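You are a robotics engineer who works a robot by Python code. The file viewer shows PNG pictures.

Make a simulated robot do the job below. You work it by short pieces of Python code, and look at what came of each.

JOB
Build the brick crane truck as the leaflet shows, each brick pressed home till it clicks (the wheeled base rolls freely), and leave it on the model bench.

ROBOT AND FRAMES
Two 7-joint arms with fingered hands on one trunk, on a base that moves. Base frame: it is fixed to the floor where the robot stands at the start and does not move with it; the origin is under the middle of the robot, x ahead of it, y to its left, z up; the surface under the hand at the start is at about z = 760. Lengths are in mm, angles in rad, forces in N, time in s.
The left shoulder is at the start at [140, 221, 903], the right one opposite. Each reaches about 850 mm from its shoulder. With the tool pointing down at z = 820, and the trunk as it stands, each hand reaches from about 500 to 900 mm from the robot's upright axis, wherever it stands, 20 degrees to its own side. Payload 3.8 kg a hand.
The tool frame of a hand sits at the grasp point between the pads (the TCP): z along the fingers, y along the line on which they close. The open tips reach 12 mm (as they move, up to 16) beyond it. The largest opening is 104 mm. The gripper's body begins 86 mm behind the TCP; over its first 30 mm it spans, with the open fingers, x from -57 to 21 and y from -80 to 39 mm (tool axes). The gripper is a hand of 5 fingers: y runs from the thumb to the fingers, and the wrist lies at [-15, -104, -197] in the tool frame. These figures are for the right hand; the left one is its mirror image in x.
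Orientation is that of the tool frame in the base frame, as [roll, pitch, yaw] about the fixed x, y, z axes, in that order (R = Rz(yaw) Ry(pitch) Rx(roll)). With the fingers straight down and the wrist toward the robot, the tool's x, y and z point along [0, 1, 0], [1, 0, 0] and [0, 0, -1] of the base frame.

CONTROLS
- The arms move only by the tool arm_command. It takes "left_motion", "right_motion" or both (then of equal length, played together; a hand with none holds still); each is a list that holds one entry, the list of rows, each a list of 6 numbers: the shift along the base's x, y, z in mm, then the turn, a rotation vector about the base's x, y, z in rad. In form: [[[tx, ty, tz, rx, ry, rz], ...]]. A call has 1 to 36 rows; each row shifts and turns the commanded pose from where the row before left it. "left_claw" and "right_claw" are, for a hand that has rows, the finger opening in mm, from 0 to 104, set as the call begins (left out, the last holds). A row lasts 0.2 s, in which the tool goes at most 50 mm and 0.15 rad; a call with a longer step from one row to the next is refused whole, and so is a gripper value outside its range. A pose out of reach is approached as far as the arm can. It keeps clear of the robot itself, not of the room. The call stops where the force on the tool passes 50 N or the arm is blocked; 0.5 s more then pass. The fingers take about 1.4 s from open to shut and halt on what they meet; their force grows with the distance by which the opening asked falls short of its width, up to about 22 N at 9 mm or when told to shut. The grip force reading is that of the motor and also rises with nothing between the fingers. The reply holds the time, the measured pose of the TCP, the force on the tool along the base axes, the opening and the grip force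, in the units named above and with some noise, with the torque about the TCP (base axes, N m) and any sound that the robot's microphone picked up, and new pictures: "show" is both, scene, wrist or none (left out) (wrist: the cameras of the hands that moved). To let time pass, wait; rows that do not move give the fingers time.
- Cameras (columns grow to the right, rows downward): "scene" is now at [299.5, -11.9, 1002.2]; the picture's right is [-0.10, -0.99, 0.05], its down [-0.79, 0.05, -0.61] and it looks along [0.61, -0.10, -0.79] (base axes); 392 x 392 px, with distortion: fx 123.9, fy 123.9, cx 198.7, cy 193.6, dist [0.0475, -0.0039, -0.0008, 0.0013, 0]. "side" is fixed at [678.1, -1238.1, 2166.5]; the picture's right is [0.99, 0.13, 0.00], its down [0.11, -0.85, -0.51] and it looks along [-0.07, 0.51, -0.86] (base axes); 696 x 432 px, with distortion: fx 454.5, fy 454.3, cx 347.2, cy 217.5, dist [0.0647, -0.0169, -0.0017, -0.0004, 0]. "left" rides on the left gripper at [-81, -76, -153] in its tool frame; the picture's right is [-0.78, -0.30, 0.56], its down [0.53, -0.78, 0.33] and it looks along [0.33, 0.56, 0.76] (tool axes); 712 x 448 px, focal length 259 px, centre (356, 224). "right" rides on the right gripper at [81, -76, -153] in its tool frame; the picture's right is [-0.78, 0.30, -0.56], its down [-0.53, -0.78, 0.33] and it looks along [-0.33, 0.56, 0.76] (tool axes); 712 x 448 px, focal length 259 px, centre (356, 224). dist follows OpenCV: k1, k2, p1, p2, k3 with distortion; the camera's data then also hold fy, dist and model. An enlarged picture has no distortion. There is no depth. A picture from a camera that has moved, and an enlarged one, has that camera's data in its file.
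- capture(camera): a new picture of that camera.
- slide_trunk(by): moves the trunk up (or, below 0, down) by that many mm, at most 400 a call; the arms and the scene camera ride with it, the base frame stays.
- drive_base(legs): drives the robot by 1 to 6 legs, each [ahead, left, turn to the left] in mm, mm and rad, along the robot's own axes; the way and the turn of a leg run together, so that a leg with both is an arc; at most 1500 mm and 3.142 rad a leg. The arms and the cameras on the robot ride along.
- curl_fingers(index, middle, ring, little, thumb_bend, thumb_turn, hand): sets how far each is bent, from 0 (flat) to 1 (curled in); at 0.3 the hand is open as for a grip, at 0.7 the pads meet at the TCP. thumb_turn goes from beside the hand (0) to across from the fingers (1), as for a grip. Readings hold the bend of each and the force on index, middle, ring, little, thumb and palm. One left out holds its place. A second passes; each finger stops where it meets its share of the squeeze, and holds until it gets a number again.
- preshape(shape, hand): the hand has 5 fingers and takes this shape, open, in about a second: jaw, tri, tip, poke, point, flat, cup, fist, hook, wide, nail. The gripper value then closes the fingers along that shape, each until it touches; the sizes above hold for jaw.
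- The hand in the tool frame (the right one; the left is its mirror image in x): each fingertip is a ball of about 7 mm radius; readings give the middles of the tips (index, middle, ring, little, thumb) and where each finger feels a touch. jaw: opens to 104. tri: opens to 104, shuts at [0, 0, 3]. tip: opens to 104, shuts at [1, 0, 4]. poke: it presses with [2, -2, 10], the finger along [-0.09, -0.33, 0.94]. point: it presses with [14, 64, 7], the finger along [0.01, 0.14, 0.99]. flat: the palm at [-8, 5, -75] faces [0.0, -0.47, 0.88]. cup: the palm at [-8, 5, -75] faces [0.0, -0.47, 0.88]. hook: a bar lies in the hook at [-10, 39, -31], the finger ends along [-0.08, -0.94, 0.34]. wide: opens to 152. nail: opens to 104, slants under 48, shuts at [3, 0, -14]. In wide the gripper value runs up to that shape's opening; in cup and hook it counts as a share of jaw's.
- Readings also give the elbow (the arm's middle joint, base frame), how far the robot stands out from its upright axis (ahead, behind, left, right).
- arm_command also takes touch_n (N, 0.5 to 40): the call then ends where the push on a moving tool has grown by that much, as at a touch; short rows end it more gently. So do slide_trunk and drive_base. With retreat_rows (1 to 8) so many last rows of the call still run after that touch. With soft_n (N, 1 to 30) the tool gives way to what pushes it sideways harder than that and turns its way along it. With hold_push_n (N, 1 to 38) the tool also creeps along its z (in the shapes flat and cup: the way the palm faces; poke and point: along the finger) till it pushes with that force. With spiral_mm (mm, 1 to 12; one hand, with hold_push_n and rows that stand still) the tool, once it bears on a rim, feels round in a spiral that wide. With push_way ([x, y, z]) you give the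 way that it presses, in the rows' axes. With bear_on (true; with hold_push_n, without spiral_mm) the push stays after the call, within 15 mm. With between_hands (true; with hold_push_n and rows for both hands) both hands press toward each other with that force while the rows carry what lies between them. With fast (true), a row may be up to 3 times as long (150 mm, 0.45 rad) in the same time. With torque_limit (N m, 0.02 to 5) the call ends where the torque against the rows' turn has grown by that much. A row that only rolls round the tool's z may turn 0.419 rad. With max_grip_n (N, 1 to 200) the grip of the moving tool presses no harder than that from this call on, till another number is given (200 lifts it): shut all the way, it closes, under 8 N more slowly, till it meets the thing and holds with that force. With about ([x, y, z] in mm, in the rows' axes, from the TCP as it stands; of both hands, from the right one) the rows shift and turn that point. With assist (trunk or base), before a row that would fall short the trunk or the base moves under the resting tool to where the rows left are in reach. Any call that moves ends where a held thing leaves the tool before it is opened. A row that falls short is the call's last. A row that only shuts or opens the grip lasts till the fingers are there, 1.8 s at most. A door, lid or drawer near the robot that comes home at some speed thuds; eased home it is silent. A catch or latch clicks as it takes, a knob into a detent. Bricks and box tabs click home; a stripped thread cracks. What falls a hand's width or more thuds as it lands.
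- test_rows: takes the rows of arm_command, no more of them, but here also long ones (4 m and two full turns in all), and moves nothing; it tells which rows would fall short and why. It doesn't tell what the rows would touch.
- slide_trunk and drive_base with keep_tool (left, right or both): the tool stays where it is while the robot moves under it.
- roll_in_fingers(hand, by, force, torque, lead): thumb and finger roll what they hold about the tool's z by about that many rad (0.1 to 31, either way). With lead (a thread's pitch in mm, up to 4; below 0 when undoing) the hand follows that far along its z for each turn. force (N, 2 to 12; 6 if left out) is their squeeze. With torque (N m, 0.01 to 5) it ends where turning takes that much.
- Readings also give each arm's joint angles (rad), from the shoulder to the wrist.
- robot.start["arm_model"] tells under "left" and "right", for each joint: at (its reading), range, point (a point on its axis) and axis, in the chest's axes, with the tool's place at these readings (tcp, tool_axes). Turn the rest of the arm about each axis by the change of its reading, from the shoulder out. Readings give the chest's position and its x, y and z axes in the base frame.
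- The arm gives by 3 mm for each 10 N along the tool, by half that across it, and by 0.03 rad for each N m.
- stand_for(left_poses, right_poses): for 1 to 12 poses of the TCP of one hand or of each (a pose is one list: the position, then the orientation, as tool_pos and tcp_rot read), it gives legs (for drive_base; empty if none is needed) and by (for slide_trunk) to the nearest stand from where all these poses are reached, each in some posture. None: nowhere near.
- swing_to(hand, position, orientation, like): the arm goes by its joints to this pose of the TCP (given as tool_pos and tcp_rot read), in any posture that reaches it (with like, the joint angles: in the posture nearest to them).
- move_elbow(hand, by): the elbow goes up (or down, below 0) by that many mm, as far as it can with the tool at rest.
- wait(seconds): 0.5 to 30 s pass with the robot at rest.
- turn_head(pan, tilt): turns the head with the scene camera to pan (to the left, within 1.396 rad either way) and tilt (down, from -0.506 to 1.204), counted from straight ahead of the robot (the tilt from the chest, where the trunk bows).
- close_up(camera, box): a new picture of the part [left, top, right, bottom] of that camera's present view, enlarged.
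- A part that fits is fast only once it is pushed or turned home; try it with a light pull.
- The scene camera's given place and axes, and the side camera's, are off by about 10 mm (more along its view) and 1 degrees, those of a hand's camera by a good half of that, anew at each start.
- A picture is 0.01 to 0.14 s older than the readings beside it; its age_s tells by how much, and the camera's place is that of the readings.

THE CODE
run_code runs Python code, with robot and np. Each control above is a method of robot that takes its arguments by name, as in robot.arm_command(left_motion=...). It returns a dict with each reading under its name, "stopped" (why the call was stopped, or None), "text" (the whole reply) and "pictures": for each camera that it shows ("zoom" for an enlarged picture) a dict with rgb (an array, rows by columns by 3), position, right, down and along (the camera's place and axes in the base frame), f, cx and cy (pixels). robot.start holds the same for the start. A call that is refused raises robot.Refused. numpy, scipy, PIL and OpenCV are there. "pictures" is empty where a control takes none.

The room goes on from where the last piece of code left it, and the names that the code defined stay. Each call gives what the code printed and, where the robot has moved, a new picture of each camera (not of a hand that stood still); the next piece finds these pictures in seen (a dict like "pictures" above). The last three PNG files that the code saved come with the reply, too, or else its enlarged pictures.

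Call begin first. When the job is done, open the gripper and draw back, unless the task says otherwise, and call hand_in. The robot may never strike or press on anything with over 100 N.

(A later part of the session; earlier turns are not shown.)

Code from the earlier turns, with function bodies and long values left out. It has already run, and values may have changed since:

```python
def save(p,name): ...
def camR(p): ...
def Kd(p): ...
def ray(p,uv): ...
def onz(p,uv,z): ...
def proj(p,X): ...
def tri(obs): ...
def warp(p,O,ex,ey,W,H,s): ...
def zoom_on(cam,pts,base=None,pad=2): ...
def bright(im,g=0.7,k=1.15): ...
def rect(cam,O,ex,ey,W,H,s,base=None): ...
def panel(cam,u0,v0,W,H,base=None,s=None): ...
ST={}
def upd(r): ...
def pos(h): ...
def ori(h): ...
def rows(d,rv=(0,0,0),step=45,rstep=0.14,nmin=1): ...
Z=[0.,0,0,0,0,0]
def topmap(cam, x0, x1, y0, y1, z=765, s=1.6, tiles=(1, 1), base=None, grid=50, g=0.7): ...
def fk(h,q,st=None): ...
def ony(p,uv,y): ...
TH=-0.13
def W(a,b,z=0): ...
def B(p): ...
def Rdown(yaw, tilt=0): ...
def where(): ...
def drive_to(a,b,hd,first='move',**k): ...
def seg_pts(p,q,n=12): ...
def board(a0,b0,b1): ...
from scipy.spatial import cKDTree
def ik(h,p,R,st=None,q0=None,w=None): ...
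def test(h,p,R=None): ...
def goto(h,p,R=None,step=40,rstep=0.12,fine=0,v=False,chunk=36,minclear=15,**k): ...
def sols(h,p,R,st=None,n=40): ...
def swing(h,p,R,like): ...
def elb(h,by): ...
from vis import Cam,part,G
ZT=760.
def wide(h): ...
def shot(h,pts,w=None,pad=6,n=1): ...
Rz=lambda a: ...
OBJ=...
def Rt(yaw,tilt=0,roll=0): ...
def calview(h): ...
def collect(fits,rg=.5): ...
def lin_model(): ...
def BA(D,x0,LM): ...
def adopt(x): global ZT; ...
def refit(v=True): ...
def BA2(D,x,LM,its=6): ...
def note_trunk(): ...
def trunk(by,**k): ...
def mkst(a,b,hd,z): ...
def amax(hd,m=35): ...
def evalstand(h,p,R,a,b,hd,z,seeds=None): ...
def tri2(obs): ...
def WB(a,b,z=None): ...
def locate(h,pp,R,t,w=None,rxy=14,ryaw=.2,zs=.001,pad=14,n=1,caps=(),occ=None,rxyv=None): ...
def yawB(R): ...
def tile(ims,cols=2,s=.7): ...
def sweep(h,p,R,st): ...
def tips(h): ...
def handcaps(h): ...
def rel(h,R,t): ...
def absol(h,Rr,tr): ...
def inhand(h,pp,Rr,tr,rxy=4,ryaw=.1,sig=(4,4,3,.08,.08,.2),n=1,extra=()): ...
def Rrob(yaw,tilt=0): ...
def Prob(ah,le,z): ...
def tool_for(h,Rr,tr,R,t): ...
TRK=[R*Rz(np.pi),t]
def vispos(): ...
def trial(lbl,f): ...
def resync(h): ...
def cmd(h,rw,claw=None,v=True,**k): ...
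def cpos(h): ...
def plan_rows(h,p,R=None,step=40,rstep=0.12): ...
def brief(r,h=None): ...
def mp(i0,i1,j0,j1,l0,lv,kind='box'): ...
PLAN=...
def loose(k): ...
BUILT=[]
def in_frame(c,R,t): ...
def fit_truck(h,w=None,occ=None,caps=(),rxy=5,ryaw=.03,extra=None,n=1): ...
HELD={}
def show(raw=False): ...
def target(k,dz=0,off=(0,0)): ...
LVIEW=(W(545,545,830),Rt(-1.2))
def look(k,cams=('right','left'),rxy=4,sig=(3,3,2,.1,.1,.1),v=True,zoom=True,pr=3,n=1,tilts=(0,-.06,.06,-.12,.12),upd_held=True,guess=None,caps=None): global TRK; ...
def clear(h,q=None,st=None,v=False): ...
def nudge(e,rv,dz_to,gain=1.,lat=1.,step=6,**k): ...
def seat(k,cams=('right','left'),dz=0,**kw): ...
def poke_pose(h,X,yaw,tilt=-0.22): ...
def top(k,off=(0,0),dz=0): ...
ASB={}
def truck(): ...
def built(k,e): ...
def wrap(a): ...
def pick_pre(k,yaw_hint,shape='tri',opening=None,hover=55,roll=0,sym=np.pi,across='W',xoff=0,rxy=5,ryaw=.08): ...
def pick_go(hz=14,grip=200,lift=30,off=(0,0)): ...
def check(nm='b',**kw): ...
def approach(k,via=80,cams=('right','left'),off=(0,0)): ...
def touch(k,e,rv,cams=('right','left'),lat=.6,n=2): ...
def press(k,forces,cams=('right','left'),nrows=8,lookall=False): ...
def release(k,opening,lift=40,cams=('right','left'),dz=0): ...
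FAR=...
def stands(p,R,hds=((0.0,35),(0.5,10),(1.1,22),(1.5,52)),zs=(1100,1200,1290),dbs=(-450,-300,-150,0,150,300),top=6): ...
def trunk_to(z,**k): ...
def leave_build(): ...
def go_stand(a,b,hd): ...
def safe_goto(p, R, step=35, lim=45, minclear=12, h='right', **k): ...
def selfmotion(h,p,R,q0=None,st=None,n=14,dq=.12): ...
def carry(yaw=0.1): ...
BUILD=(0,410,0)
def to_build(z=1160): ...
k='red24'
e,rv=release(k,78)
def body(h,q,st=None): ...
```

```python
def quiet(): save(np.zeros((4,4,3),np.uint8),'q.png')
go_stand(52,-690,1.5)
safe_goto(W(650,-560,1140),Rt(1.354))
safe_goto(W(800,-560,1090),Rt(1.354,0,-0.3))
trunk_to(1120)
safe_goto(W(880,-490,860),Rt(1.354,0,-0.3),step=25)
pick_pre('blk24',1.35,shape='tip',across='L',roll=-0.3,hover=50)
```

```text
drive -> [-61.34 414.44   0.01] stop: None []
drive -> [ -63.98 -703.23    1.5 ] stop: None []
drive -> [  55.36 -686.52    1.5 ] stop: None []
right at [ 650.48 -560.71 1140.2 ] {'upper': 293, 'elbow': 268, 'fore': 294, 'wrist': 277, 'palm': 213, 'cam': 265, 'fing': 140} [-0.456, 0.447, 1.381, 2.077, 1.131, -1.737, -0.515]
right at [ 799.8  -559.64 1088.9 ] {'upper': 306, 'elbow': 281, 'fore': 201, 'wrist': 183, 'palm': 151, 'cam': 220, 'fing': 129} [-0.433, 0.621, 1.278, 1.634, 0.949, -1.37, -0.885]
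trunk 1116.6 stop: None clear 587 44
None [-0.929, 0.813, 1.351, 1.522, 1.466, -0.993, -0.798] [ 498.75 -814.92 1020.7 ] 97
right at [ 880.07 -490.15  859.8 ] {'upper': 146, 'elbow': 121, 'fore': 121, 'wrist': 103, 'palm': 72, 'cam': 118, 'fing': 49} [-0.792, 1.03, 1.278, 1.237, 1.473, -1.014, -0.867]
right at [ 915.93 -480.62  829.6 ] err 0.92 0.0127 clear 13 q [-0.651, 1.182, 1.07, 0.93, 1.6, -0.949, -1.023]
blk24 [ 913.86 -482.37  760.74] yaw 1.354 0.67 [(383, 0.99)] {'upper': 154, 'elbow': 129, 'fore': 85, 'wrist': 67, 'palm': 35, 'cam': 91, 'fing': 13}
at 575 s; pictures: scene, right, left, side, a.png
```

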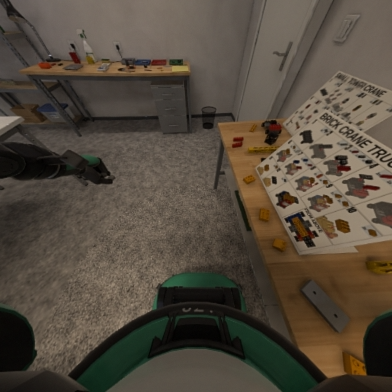

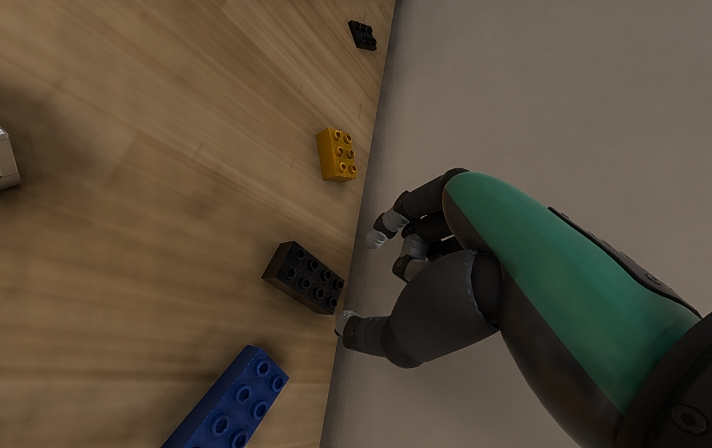

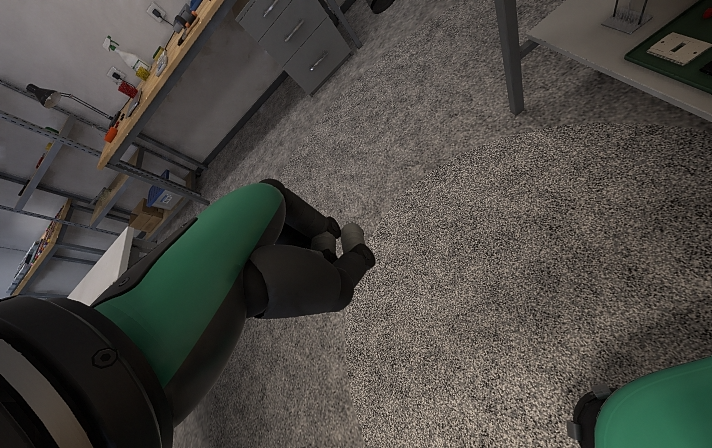

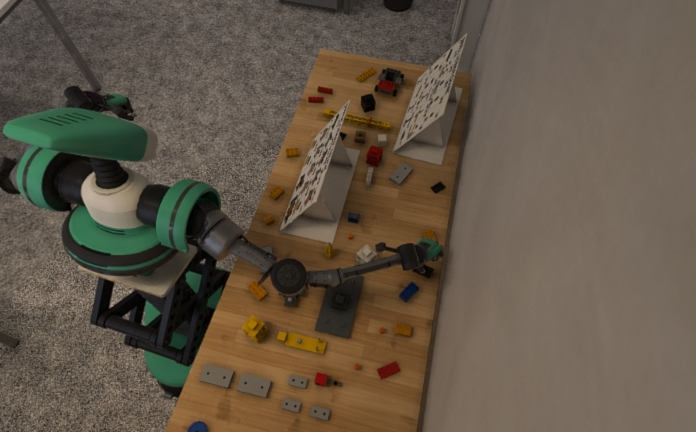

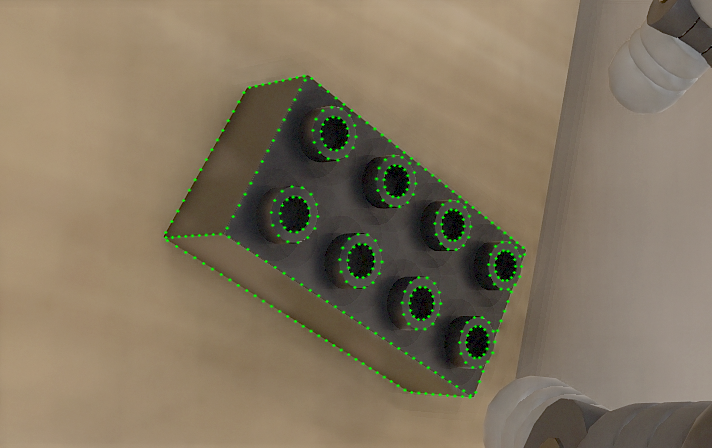

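```python
HELD['xoff']=-6
pick_go(hz=14,lift=12)
def put(k,Rp,tp,opening,lift=45,above=10):
    p,Rg=tool_for('right',HELD['R'],HELD['t'],Rp,tp)
    goto('right',p+[0,0,above],Rg,step=15)
    r=cmd('right',rows([0,0,-above-5],step=1.5),touch_n=2)
    cmd('right',[Z],claw=opening-13,v=False);cmd('right',[Z],claw=opening,v=False)
    cmd('right',rows([0,0,lift],step=9),v=False);OBJ[k]=(loose(k),Rp,np.array(tp))
Rn=absol('right',HELD['R'],HELD['t'])[0];Rn=Rz(Rn.as_euler('ZYX')[0]+0.15)
put('blk24',Rn,WB(862,-462),48,lift=60)
```

```text
at grasp: piece in tool [-2.5  -1.31 17.07] 23
right t 579.9 B [ 906.63 -479.62  776.  ] F [-0.1, -0.5, 0.2] M [0.0, 0.01, -0.02] open 22.9 ff [21.8, 0.0, 0.0, 0.0, 21.7, 0.0] stop: 
[[-0.2, 19.0, 3.7], [-7.5, -3.0, -59.1], [-24.7, -5.6, -65.4], [-36.1, -5.7, -69.6], [1.4, -20.9, 3.4]]
right t 581.1 B [ 906.8 -480.2  786.9] F [-0.6, 0.3, 0.3] M [0.01, 0.01, 0.02] open 23.4 ff [21.0, 0.1, 0.0, 0.1, 21.0, 0.1] stop: 
inhand sc 0.62 [(267, 0.96)] t_rel [-0.66 -1.21 14.44] tilt(world) [0.02 0.  ] yaw 1.373 sd [0.53 0.21 0.37 0.01 0.01 0.  ]
right t 584.4 B [ 857.58 -460.11  776.9 ] F [0.6, -0.5, 1.3] M [0.05, 0.04, 0.0] open 23.7 ff [21.3, 0.1, 0.0, 0.0, 21.4, 0.1] stop: stopped in row 8 (right hand): the force on the tool changed by as much as was asked; the commanded pose now lies on the row's line, as far along as the tool got
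at 588 s; pictures: scene, right, side, b.png
```

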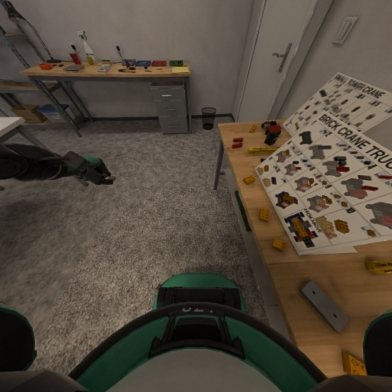

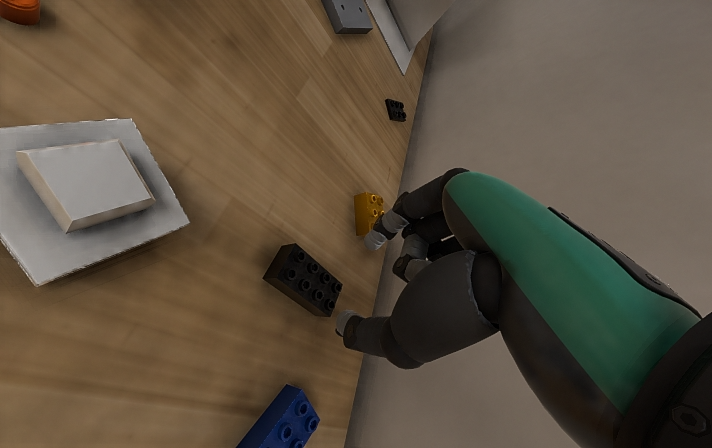

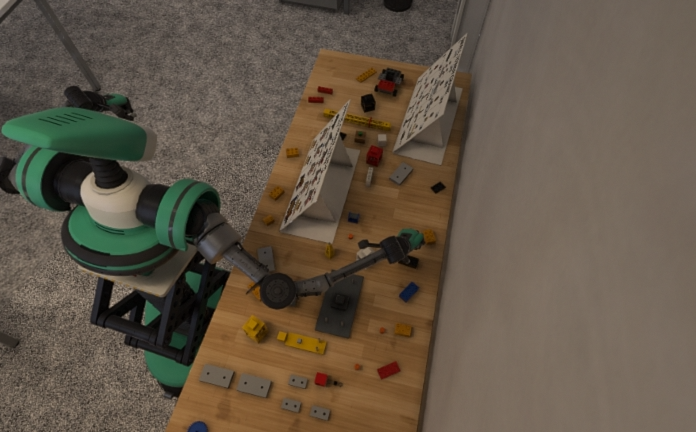

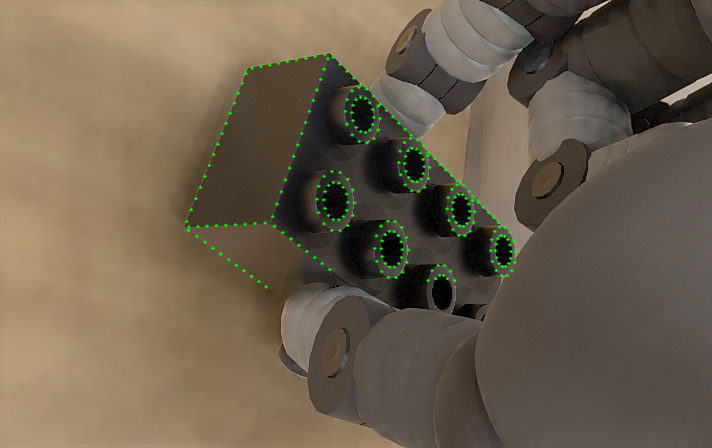

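```python
def blob(a,b,r,h): return np.array([(a+r*np.cos(t),b+r*np.sin(t),z) for t in np.arange(0,6.3,.4) for z in np.linspace(765,760+h,6)]+[(a,b,760+h)])
OBSP=np.r_[board(400,-468,-38),board(717,-25,415),blob(728,-492,34,72),blob(562,170,34,72),blob(655,-66,34,72),blob(440,-815,34,72),blob(598,-500,16,70)]
OBS=cKDTree(OBSP)
upd(robot.preshape(shape='tri',hand='right'));cmd('right',[Z],claw=80,v=False)
safe_goto(W(850,-480,900),Rt(0.6))
trunk_to(1190)
safe_goto(W(850,-640,900),Rt(0.5));cmd('right',[Z]*2,v=False)
w=wide('right');caps=handcaps('right');ims=[]
for k in ('blue',):
    a,b,yw,lv=FAR[k]
    R,t,c,sc,info=locate('right',loose(k),Rz(TH+yw-np.pi/2),WB(a,b),w,rxy=14,ryaw=.25,zs=.7,caps=caps);print(k,B(t),round(wrap(yawB(R)+np.pi/2),3),sc,info)
    OBJ[k]=(loose(k),R,t)
safe_goto(W(862,-462,880),Rt(0))
pick_pre('blk24',0,rxy=8,ryaw=.15)
```

```text
right at [ 850.57 -479.79  899.4 ] {'upper': 145, 'elbow': 120, 'fore': 153, 'wrist': 145, 'palm': 87, 'cam': 158, 'fing': 64} [-0.789, 0.998, 1.353, 1.468, 1.089, -1.182, 0.225]
trunk 1194.9 stop: None clear 623 64
right at [ 848.97 -639.54  900.1 ] {'upper': 110, 'elbow': 85, 'fore': 118, 'wrist': 153, 'palm': 91, 'cam': 191, 'fing': 67} [-0.379, 0.614, 1.457, 1.485, 0.723, -1.339, -0.197]
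blue [ 881.55 -570.85  760.38] 1.056 0.74 [(389, 0.99)]
right at [ 860.54 -461.14  878.6 ] {'upper': 122, 'elbow': 97, 'fore': 90, 'wrist': 150, 'palm': 87, 'cam': 160, 'fing': 53} [0.051, 0.805, 0.826, 1.309, 0.173, -1.374, 0.684]
right at [ 860.4  -460.85  835.6 ] err 2.05 0.0100 clear 48 q [0.061, 0.756, 0.787, 1.244, 0.112, -1.286, 0.754]
blk24 [ 859.84 -463.09  760.32] yaw -0.101 0.68 [(389, 0.98)] {'upper': 111, 'elbow': 86, 'fore': 84, 'wrist': 141, 'palm': 89, 'cam': 127, 'fing': 48}
at 604 s; pictures: scene, right, left, side, a.png
```

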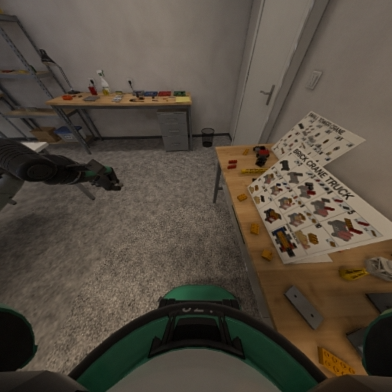

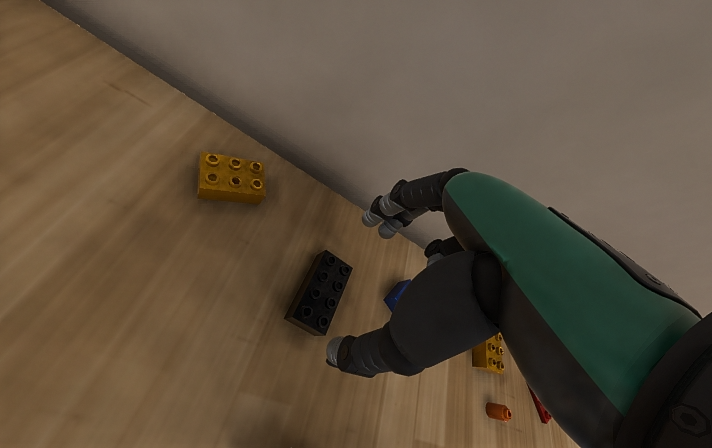

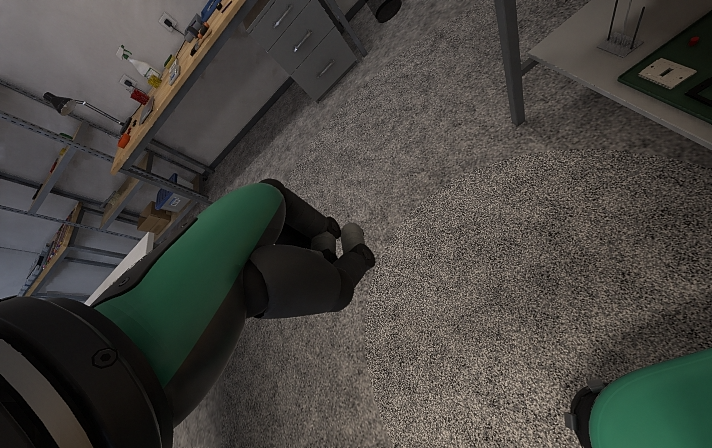

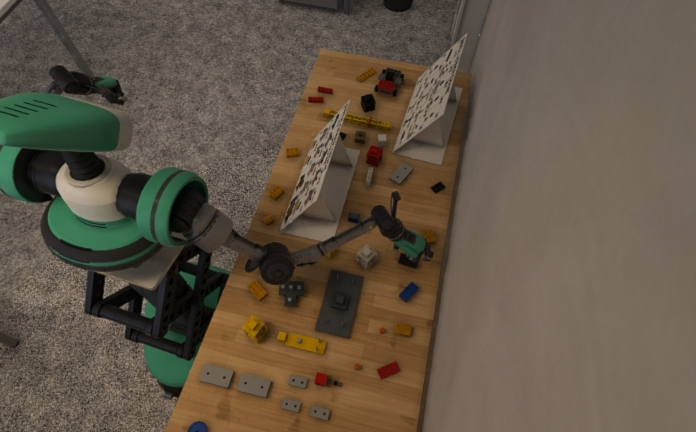

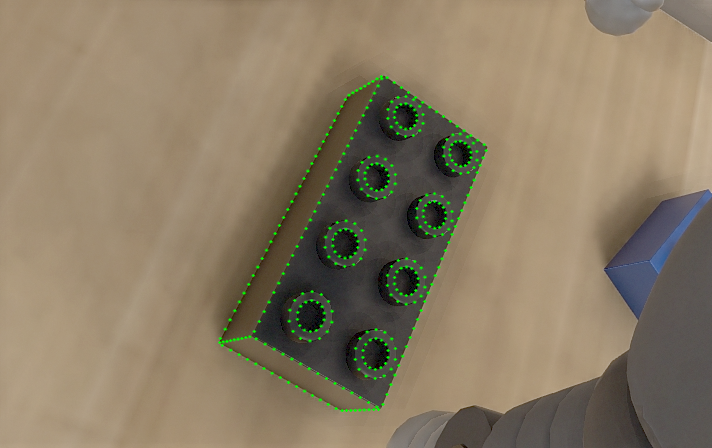

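```python
HELD['xoff']=1.2
pick_go()
def back_from_far(yaw=None):
    p=B(pos('right'))
    safe_goto(W(min(p[0],850),p[1],960),None,lim=30)
    trunk_to(1365)
    safe_goto(W(min(p[0],780),p[1]+30,1140),None if yaw is None else Rt(yaw),lim=30)
    w=where();drive_to(-150,w[1],w[2]);resync('right');resync('left')
    elb('right',-200);resync('right');carry()
BIAS=np.array([-.1,-.15,.3])
def engaged(e): return np.linalg.norm((e-BIAS)[:2])<.42 and e[2]-BIAS[2]<3.95
def engage(k,e,rv,cams=('right','left'),tries=5):
    e,rv=touch(k,e-BIAS*[1,1,0],rv,cams)
    for i in range(tries):
        if HELD['q']<.6: show();raise RuntimeError('poor fit')
        if engaged(e): return e,rv
        d=e-BIAS
        if abs(d[0])<.7 and abs(d[1])<2.2 and abs(rv[2])<.02 and d[2]<4.7 and i%2==0:
            print('slide');r=cmd('right',rows(TRK[0].apply([-d[0],-d[1]*1.15,0]),nmin=4)+[Z]*4,hold_push_n=3,push_way=[0,0,-1],v=False);e,rv=look(k,cams)
        else:
            print('again');nudge(d*[1,1,0]+[0,0,e[2]],rv,8,lat=.8);e,rv=look(k,cams);e,rv=touch(k,e-BIAS*[1,1,0],rv,cams)
    if not engaged(e): show();raise RuntimeError('not engaged')
    return e,rv
back_from_far();to_build()
k='blk24';check()
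e,rv=approach(k);e,rv=engage(k,e,rv);show()
```

```text
at grasp: piece in tool [ 3.6  -0.72 17.98] 43
right t 609.0 B [ 860.49 -464.57  778.6 ] F [1.1, 0.1, -0.1] M [0.01, 0.04, 0.01] open 53.9 ff [11.0, 10.8, 0.0, 0.0, 21.8, 0.0] stop: 
[[9.3, 36.6, 3.7], [-8.5, 36.8, 3.9], [-24.5, -7.3, -63.5], [-35.5, -7.0, -68.0], [0.3, -35.4, 3.2]]
right t 610.3 B [ 861.38 -464.46  808.2 ] F [-0.6, 0.1, 0.1] M [-0.01, -0.01, -0.01] open 54.0 ff [11.0, 10.7, 0.0, 0.1, 21.7, 0.0] stop: 
inhand sc 0.52 [(330, 0.95)] t_rel [ 2.78  1.29 16.58] tilt(world) [-0.02 -0.  ] yaw -1.671 sd [0.25 0.28 0.39 0.01 0.01 0.  ]
right at [ 849.47 -464.4   960.6 ] {'upper': 140, 'elbow': 115, 'fore': 95, 'wrist': 171, 'palm': 101, 'cam': 163, 'fing': 74} [0.105, 0.878, 0.85, 1.428, 0.134, -1.621, 0.733]
trunk 1366.4 stop: None clear 707 72
right at [ 779.91 -435.27 1139.7 ] {'upper': 163, 'elbow': 138, 'fore': 161, 'wrist': 241, 'palm': 168, 'cam': 231, 'fing': 141} [0.307, 0.621, 0.75, 1.599, -0.216, -1.756, 0.641]
drive -> [-150.65 -686.72    1.5 ] stop: None []
None [0.305, 0.621, 0.749, 1.602, -0.218, -1.756, 0.641] [ 260.85 -620.62 1155.8 ] 98
right at [  58.53 -210.09 1143.6 ] err 3.06 0.0082 clear 331 q [0.452, 0.246, -0.201, 2.019, 0.264, -1.763, 0.225]
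drive -> [ -69.98 -689.69    0.  ] stop: None []
drive -> [-70.04 400.    -0.  ] stop: None []
drive -> [  0.62 409.54  -0.  ] stop: None []
trunk 1160.0 stop: None clear 431 103
build [489.89 235.59 938.9 ] [0.511, 0.291, -0.199, 2.175, 0.293, -1.826, 0.279] 100 188
inhand sc 0.57 [(327, 0.95)] t_rel [ 3.16 -0.65 17.63] tilt(world) [0.01 0.  ] yaw -1.48 sd [0.32 0.27 0.42 0.01 0.01 0.  ]
err L,W,z [ 0.86  1.4  25.44] rot [-0.004, 0.005, -0.006] | truck [627.93 330.04 792.32] [('r', 0.54, 0.83), ('l', 0.68, 0.8)] piece 0.63 [(323, 0.95), (298, 0.89)] sd [0.11 0.12 0.1 ]
err L,W,z [-0.52 -0.27 13.97] rot [-0.002, 0.006, -0.006] | truck [628.03 331.27 791.8 ] [('r', 0.56, 0.7), ('l', 0.56, 0.78)] piece 0.64 [(329, 0.96), (304, 0.91)] sd [0.11 0.13 0.11]
err L,W,z [ 0.11 -0.9   8.27] rot [0.007, -0.003, 0.01] | truck [628.09 329.94 792.98] [('r', 0.47, 0.65), ('l', 0.69, 0.79)] piece 0.62 [(329, 0.96), (305, 0.94)] sd [0.11 0.13 0.11]
touch F [-0.3, -0.1, 0.3] stopped []
err L,W,z [-0.52 -0.47  4.32] rot [0.004, 0.002, -0.002] | truck [628.74 330.63 792.7 ] [('r', 0.46, 0.72), ('l', 0.65, 0.79)] piece 0.65 [(329, 0.97), (306, 0.94)] sd [0.11 0.13 0.11]
slide
err L,W,z [-0.62 -0.58  4.38] rot [0.004, 0.002, -0.002] | truck [627.28 329.13 792.51] [('r', 0.47, 0.76), ('l', 0.66, 0.79)] piece 0.65 [(326, 0.96), (302, 0.95)] sd [0.11 0.13 0.11]
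again
err L,W,z [-0.61 -0.41  4.91] rot [0.012, -0.017, 0.002] | truck [627.62 329.35 792.78] [('r', 0.48, 0.7), ('l', 0.63, 0.79)] piece 0.65 [(331, 0.96), (312, 0.92)] sd [0.11 0.12 0.11]
touch F [0.3, 0.3, -0.7] stopped []
err L,W,z [-0.53 -0.54  4.29] rot [0.005, -0.002, -0.003] | truck [629.5  329.11 792.29] [('r', 0.47, 0.69), ('l', 0.62, 0.78)] piece 0.64 [(324, 0.96), (304, 0.92)] sd [0.11 0.13 0.11]
slide
err L,W,z [-0.43 -0.37  4.13] rot [0.005, 0.0, -0.003] | truck [628.57 329.32 791.82] [('r', 0.45, 0.73), ('l', 0.62, 0.79)] piece 0.66 [(327, 0.96), (305, 0.94)] sd [0.11 0.13 0.11]
at 663 s; pictures: scene, right, left, side, a.png, b.png
```

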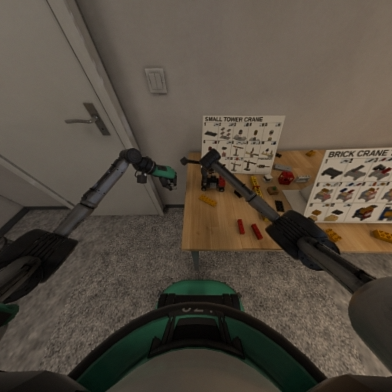

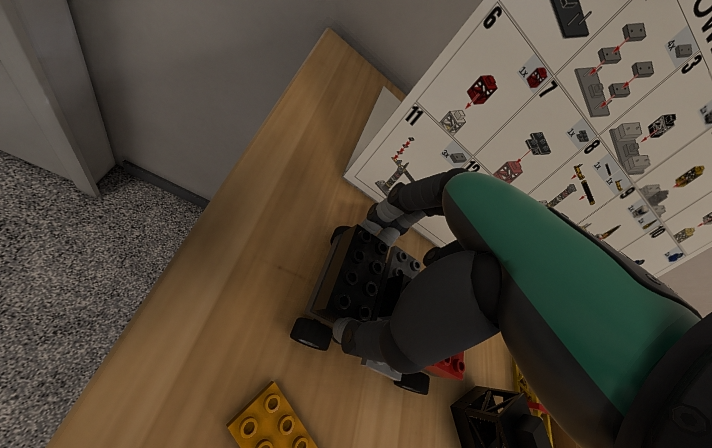

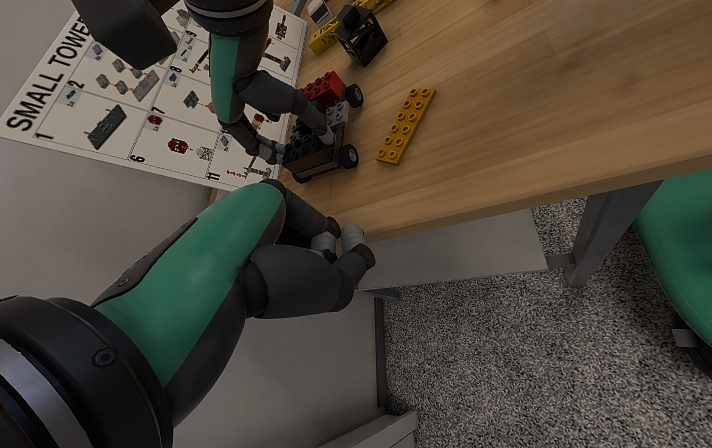

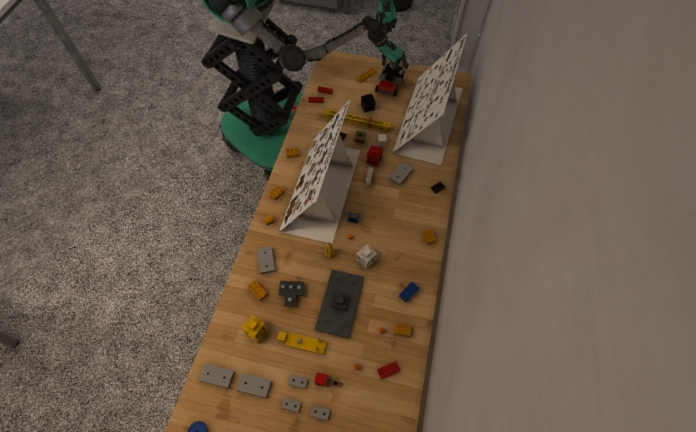

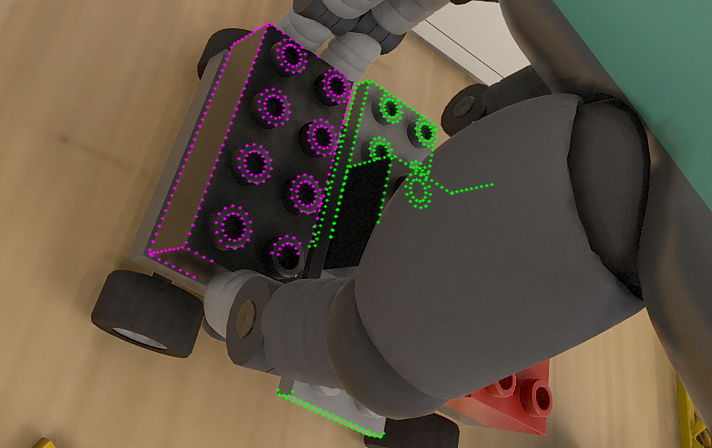

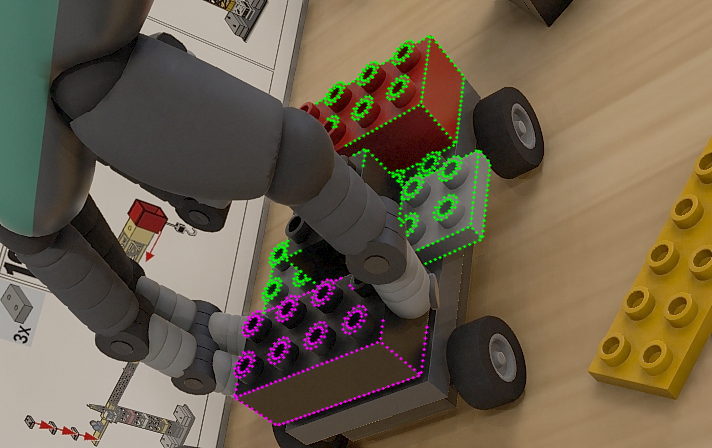

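```python
DECK=part(8,4,9.5/G['PL'],(0,0,-9.5))
e,rv=look(k)
ok,e,rv=press(k,(10,18,25,30),lookall=True);show()
```

```text
err L,W,z [-0.13 -0.19  3.9 ] rot [0.007, -0.002, -0.001] | truck [628.37 329.66 792.14] [('r', 0.47, 0.72), ('l', 0.64, 0.69)] piece 0.66 [(327, 0.96), (305, 0.82)] sd [0.12 0.13 0.11]
right t 664.5 B [632.54 375.67 813.5 ] F [-0.7, 0.1, 9.2] M [0.05, 0.09, 0.06] open 52.6 ff [10.2, 10.9, 0.0, 0.1, 22.6, 0.0] stop: 
err L,W,z [-0.13 -0.18  3.61] rot [0.009, 0.006, 0.0] | truck [628.08 331.14 793.22] [('r', 0.44, 0.72), ('l', 0.65, 0.69)] piece 0.67 [(330, 0.97), (309, 0.83)] sd [0.11 0.13 0.11]
right t 666.5 B [632.52 376.57 810.5 ] F [-3.4, 1.0, 16.6] M [0.07, 0.07, 0.06] open 52.7 ff [9.7, 10.7, 0.0, 0.0, 23.4, 0.0] stop: 
err L,W,z [-0.27 -0.26  2.41] rot [0.019, 0.085, 0.002] | truck [630.15 331.09 793.63] [('r', 0.45, 0.64), ('l', 0.63, 0.68)] piece 0.37 [(322, 0.98), (304, 0.76)] sd [0.12 0.14 0.12]
right t 668.3 B [632.29 377.55 807.9 ] F [-3.6, 1.3, 24.3] M [0.07, 0.16, 0.0] open 53.3 ff [9.8, 11.5, 0.0, 0.0, 24.6, 0.0] stop: 
err L,W,z [-0.27 -0.37  0.96] rot [-0.001, 0.032, -0.001] | truck [629.18 333.17 792.01] [('r', 0.47, 0.7), ('l', 0.7, 0.68)] piece 0.56 [(329, 0.92), (310, 0.89)] sd [0.13 0.14 0.12]
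right t 670.1 B [632.52 378.09 805.8 ] F [-1.9, 0.0, 29.3] M [0.01, 0.02, 0.03] open 53.3 ff [9.7, 12.6, 0.1, 0.1, 24.9, 0.0] stop: 
   > heard: click
err L,W,z [-0.18 -0.36  0.55] rot [-0.003, -0.003, -0.003] | truck [628.55 333.81 792.25] [('r', 0.24, 0.67), ('l', 0.71, 0.69)] piece 0.57 [(336, 0.98), (312, 0.92)] sd [0.12 0.13 0.12]
at 670 s; pictures: scene, right, side, a.png, b.png
```

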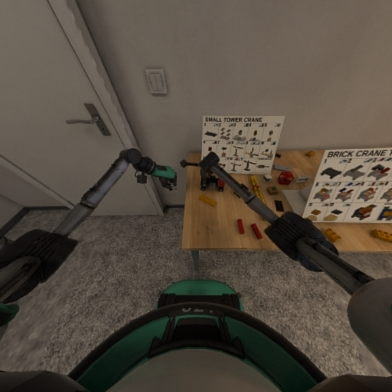

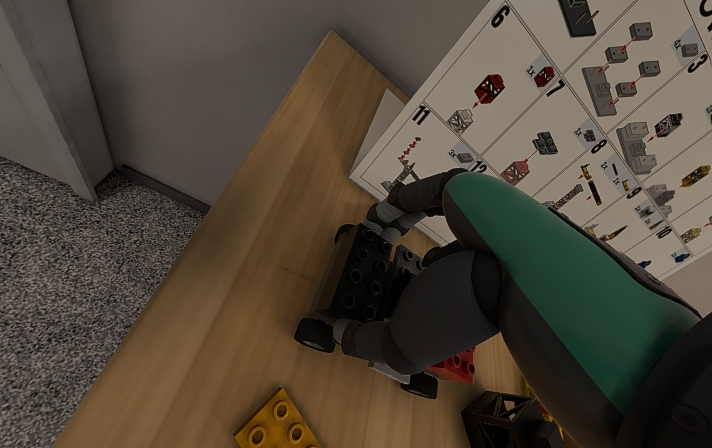

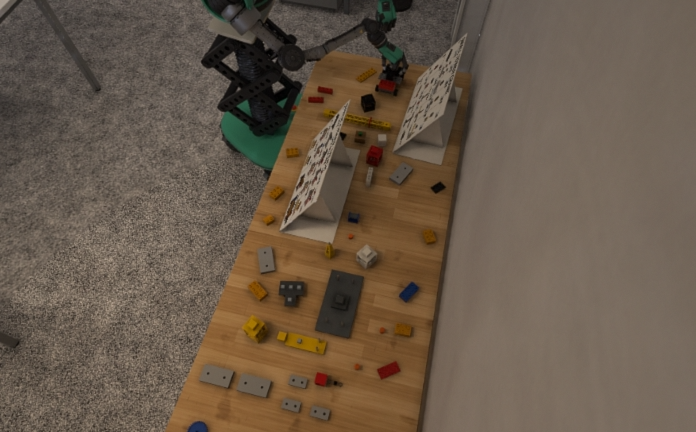

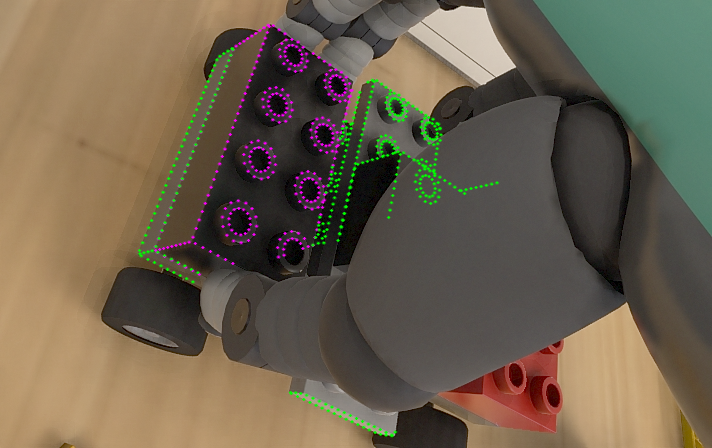

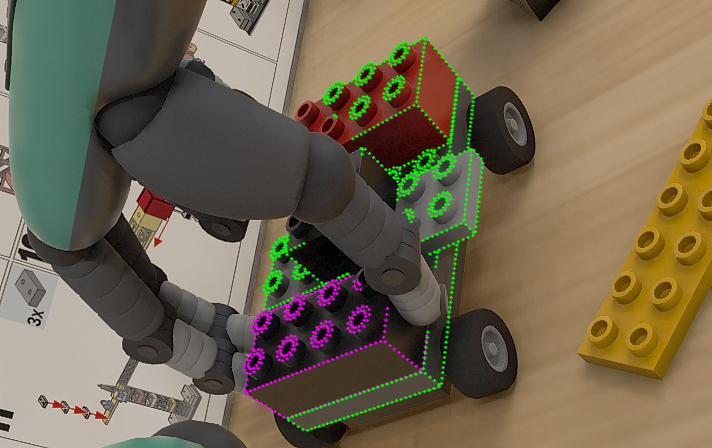

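```python
e,rv=release(k,78)
def inspect(k,dz=0):
    R,t=TRK;zt=max(ASB[x]['c'][2]+ASB[x]['lv']*6.4 for x in BUILT)
    goto('right',t+W(0,-55,max(zt,PLAN[k]['c'][2]+PLAN[k]['lv']*6.4)+45),Rt(0.1),step=30);cmd('right',[Z]*2,v=False)
    return seat(k,dz=dz,rxy=7)
e,rv=inspect(k);built(k,e);show()
```

```text
right t 675.6 B [631.68 374.55 845.5 ] F [0.3, 0.5, -0.1] M [0.01, 0.03, 0.0] open 77.4 ff [0.0, 0.0, 0.0, 0.0, 0.0, 0.0] stop: 
err L,W,z [-0.08 -0.09  0.29] rot [-0.001, 0.0, -0.003] | truck [629.15 330.4  792.67] [('r', 0.55, 0.79), ('l', 0.68, 0.68)] piece 0.11 [(389, 0.97), (366, 0.9)] sd [0.11 0.09 0.09]
err L,W,z [ 0.   -0.01  0.1 ] rot [-0.0, -0.002, 0.0] | truck [628.5  329.16 791.23] [('r', 0.72, 0.92), ('l', 0.68, 0.74)] piece 0.74 [(389, 0.91), (366, 0.95)] sd [0.09 0.07 0.06]
at 678 s; pictures: scene, right, side, a.png, b.png
```

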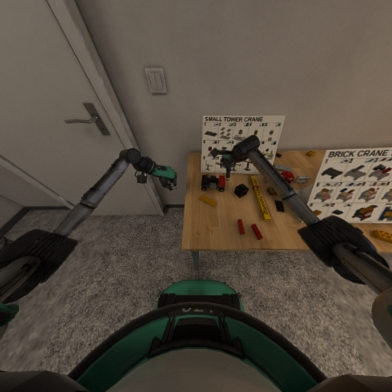

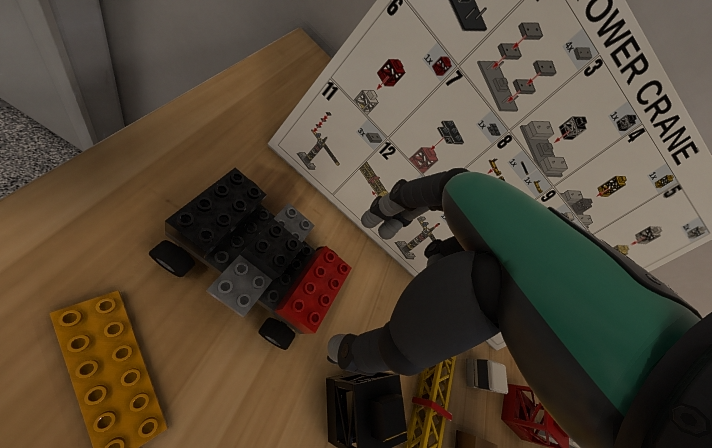

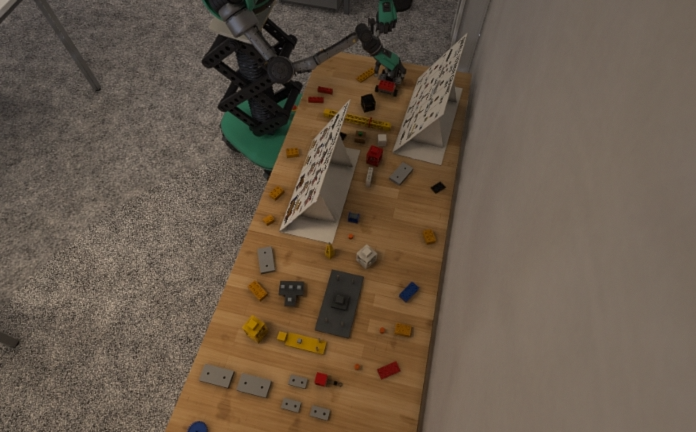

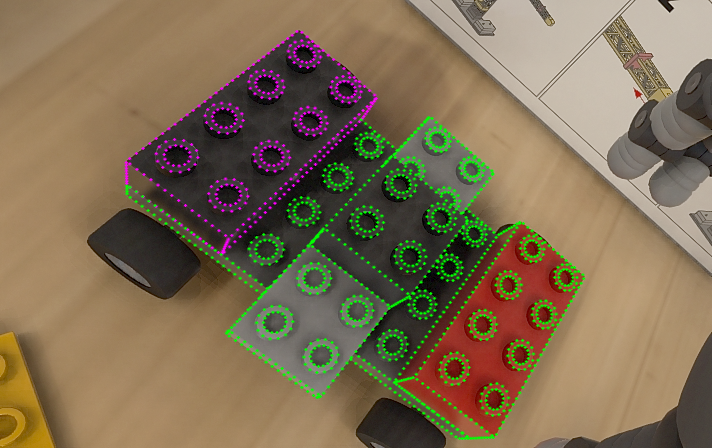

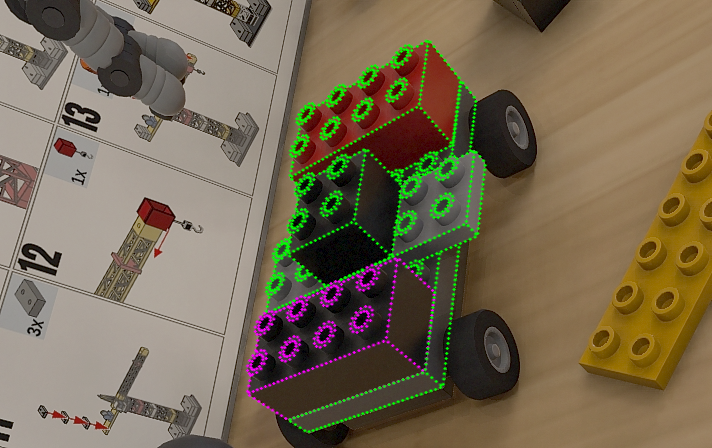

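```python
for x in BUILT: ASB[x]['c']=PLAN[x]['c']+[0,0,.15]
BIAS=np.array([-.03,-.08,.2])
def built(k,e=None):
    p=dict(PLAN[k]);p['c']=PLAN[k]['c']+[0,0,.15 if e is None else np.clip(e[2],0,.5)];ASB[k]=p
    if k not in BUILT: BUILT.append(k)
for x in('r14a','r14b'): OBJ[x]=(loose(x),OBJ[x][1]*Rz(-np.pi/2),OBJ[x][2])
OBJ['yplate']=(loose('yplate'),OBJ['yplate'][1]*Rz(-np.pi/2),OBJ['yplate'][2])
def pick_go(hz=14,grip=200,lift=30,tol=1.0):
    k=HELD['k'];pp,R,t=OBJ[k];Rg=Rt(HELD['yaw'],HELD.get('tilt',0),HELD['roll'])
    tg=np.r_[t[:2],ZT+hz]-Rg.apply([HELD['xoff'],0,3.4])
    goto('right',tg+[0,0,max(pp[0]['lv']*6.4-hz+22,20)],Rg,step=20)
    r=cmd('right',plan_rows('right',tg,Rg,step=5)+[Z,Z],touch_n=3,v=False)
    if r['stopped']: brief(r,'right'); raise RuntimeError('touched')
    for i in range(4):
        R1,t1,c,sc,info=locate('right',pp,R,t,rxy=3,ryaw=0,zs=1.,caps=handcaps('right'))
        if pp[0]['kind']=='round':R1=R
        d=Rg.inv().apply(t1+[0,0,hz]-pos('right'))-[HELD['xoff'],0,3.4]
        print('at grasp: off',d,info,clear('right'))
        if abs(d[0])<tol and abs(d[1])<2.2 and abs(d[2])<1.3 or i==3 or info[0][1]<.6: break
        dd=Rg.apply(d)*.6
        r=cmd('right',[list(map(float,np.r_[dd+[0,0,2],0,0,0])),[0,0,-2.,0,0,0],Z,Z],v=False)
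    r=cmd('right',[Z],claw=0,max_grip_n=grip,v=False);r=cmd('right',[Z]*3)
    HELD['R'],HELD['t']=rel('right',R1,t1)
    r=cmd('right',rows([0,0,lift],step=8)+[Z]*2,v=False)
    check()
def near_stand(a,b,hd=0):
    goto('right',np.r_[pos('right')[:2],max(pos('right')[2],920)],None,step=30)
    drive_to(a,b,hd);resync('left');resync('right')
def back_stand(z=None):
    goto('right',np.r_[pos('right')[:2],max(pos('right')[2],z or 920)],None,step=30)
    drive_to(*BUILD);resync('left');resync('right')
    if np.linalg.norm(pos('left')-LVIEW[0])>25: goto('left',*LVIEW,chunk=4)
near_stand(-160,410)
pick_pre('r14a',0,shape='tip');pick_go()
```

```text
drive -> [-159.76  411.26   -0.01] stop: None []
right at [372.93 224.64 835.6 ] err 1.86 0.0012 clear 101 q [0.579, 0.656, -0.555, 1.937, 0.424, -1.393, 0.663]
r14a [374.82 225.94 760.44] yaw 0.002 0.71 [(253, 0.99)] {'upper': 382, 'elbow': 357, 'fore': 195, 'wrist': 177, 'palm': 157, 'cam': 161, 'fing': 101}
at grasp: off [-1.81 -1.22  1.71] [(244, 0.92)] 97
at grasp: off [-0.07  0.24 -0.59] [(252, 0.92)] 98
right t 691.8 B [374.37 225.13 777.  ] F [0.0, 0.7, -0.1] M [-0.01, -0.03, 0.01] open 53.8 ff [21.6, 0.0, 0.0, 0.0, 21.5, 0.0] stop: 
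inhand sc 0.52 [(204, 0.93)] t_rel [-0.65 -1.26 15.47] tilt(world) [-0.01  0.01] yaw -1.543 sd [0.61 0.53 0.88 0.01 0.01 0.01]
at 693 s; pictures: scene, right, left, side, a.png, b.png
```

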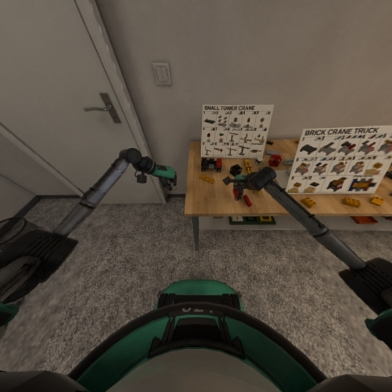

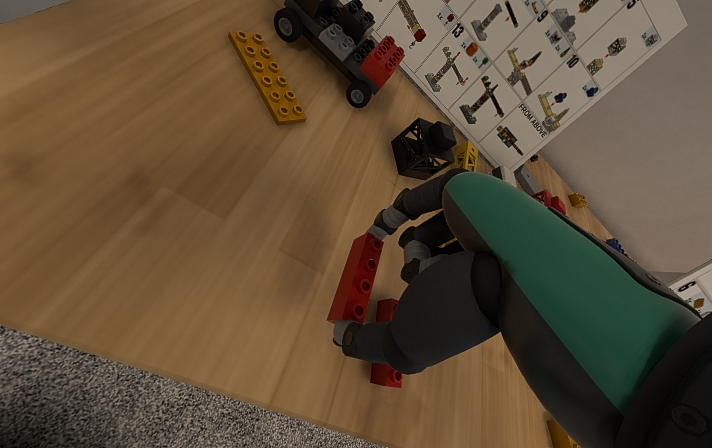

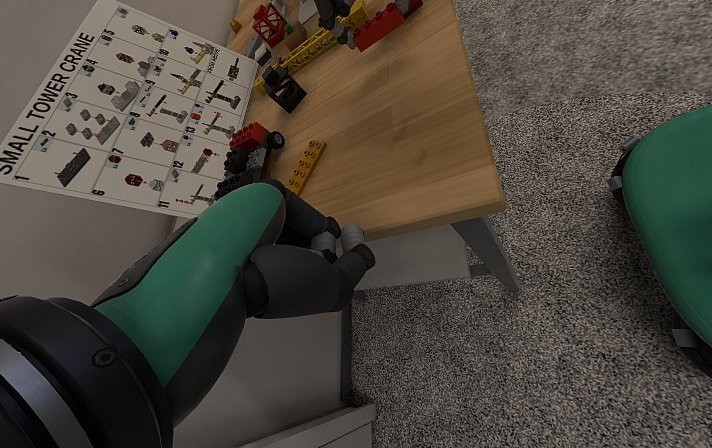

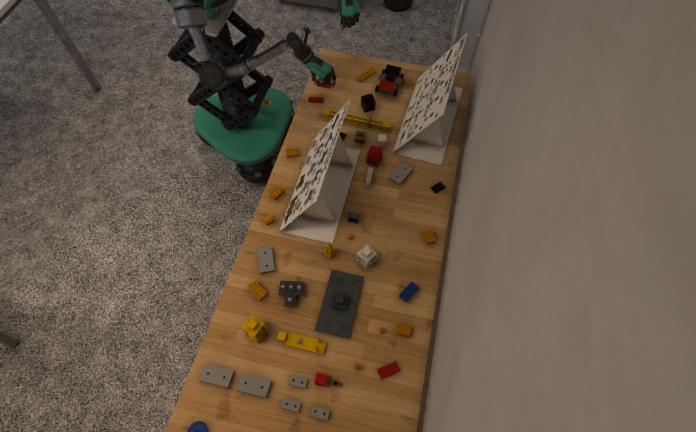

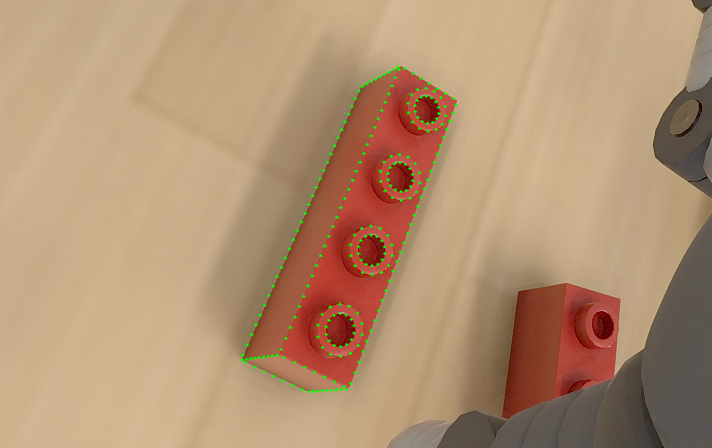

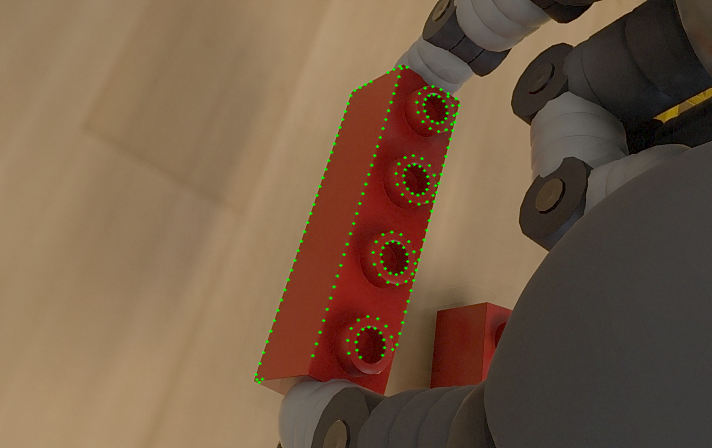

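```python
back_stand();k='r14a'
e,rv=approach(k);e,rv=engage(k,e,rv);show()
```

```text
drive -> [  3.98 408.46  -0.  ] stop: None []
err L,W,z [-1.54 -0.24 24.88] rot [-0.003, 0.012, -0.023] | truck [628.07 328.78 792.07] [('r', 0.62, 0.94), ('l', 0.54, 0.67)] piece 0.57 [(204, 0.92), (183, 0.87)] sd [0.15 0.12 0.08]
err L,W,z [ 0.11 -0.51 13.62] rot [-0.002, -0.0, -0.006] | truck [629.25 330.94 792.15] [('r', 0.66, 0.92), ('l', 0.54, 0.72)] piece 0.61 [(220, 0.9), (199, 0.85)] sd [0.15 0.12 0.09]
err L,W,z [-0.02  0.05  8.26] rot [-0.001, 0.0, 0.004] | truck [628.23 329.84 792.83] [('r', 0.66, 0.93), ('l', 0.48, 0.72)] piece 0.6 [(210, 0.9), (190, 0.87)] sd [0.15 0.12 0.1 ]
touch F [-0.3, -0.3, 1.2] stopped []
err L,W,z [-0.22 -0.24  3.9 ] rot [0.002, 0.009, -0.001] | truck [627.93 329.88 791.49] [('r', 0.66, 0.93), ('l', 0.59, 0.71)] piece 0.61 [(200, 0.95), (181, 0.86)] sd [0.16 0.13 0.1 ]
at 704 s; pictures: scene, right, left, side, a.png, b.png
```

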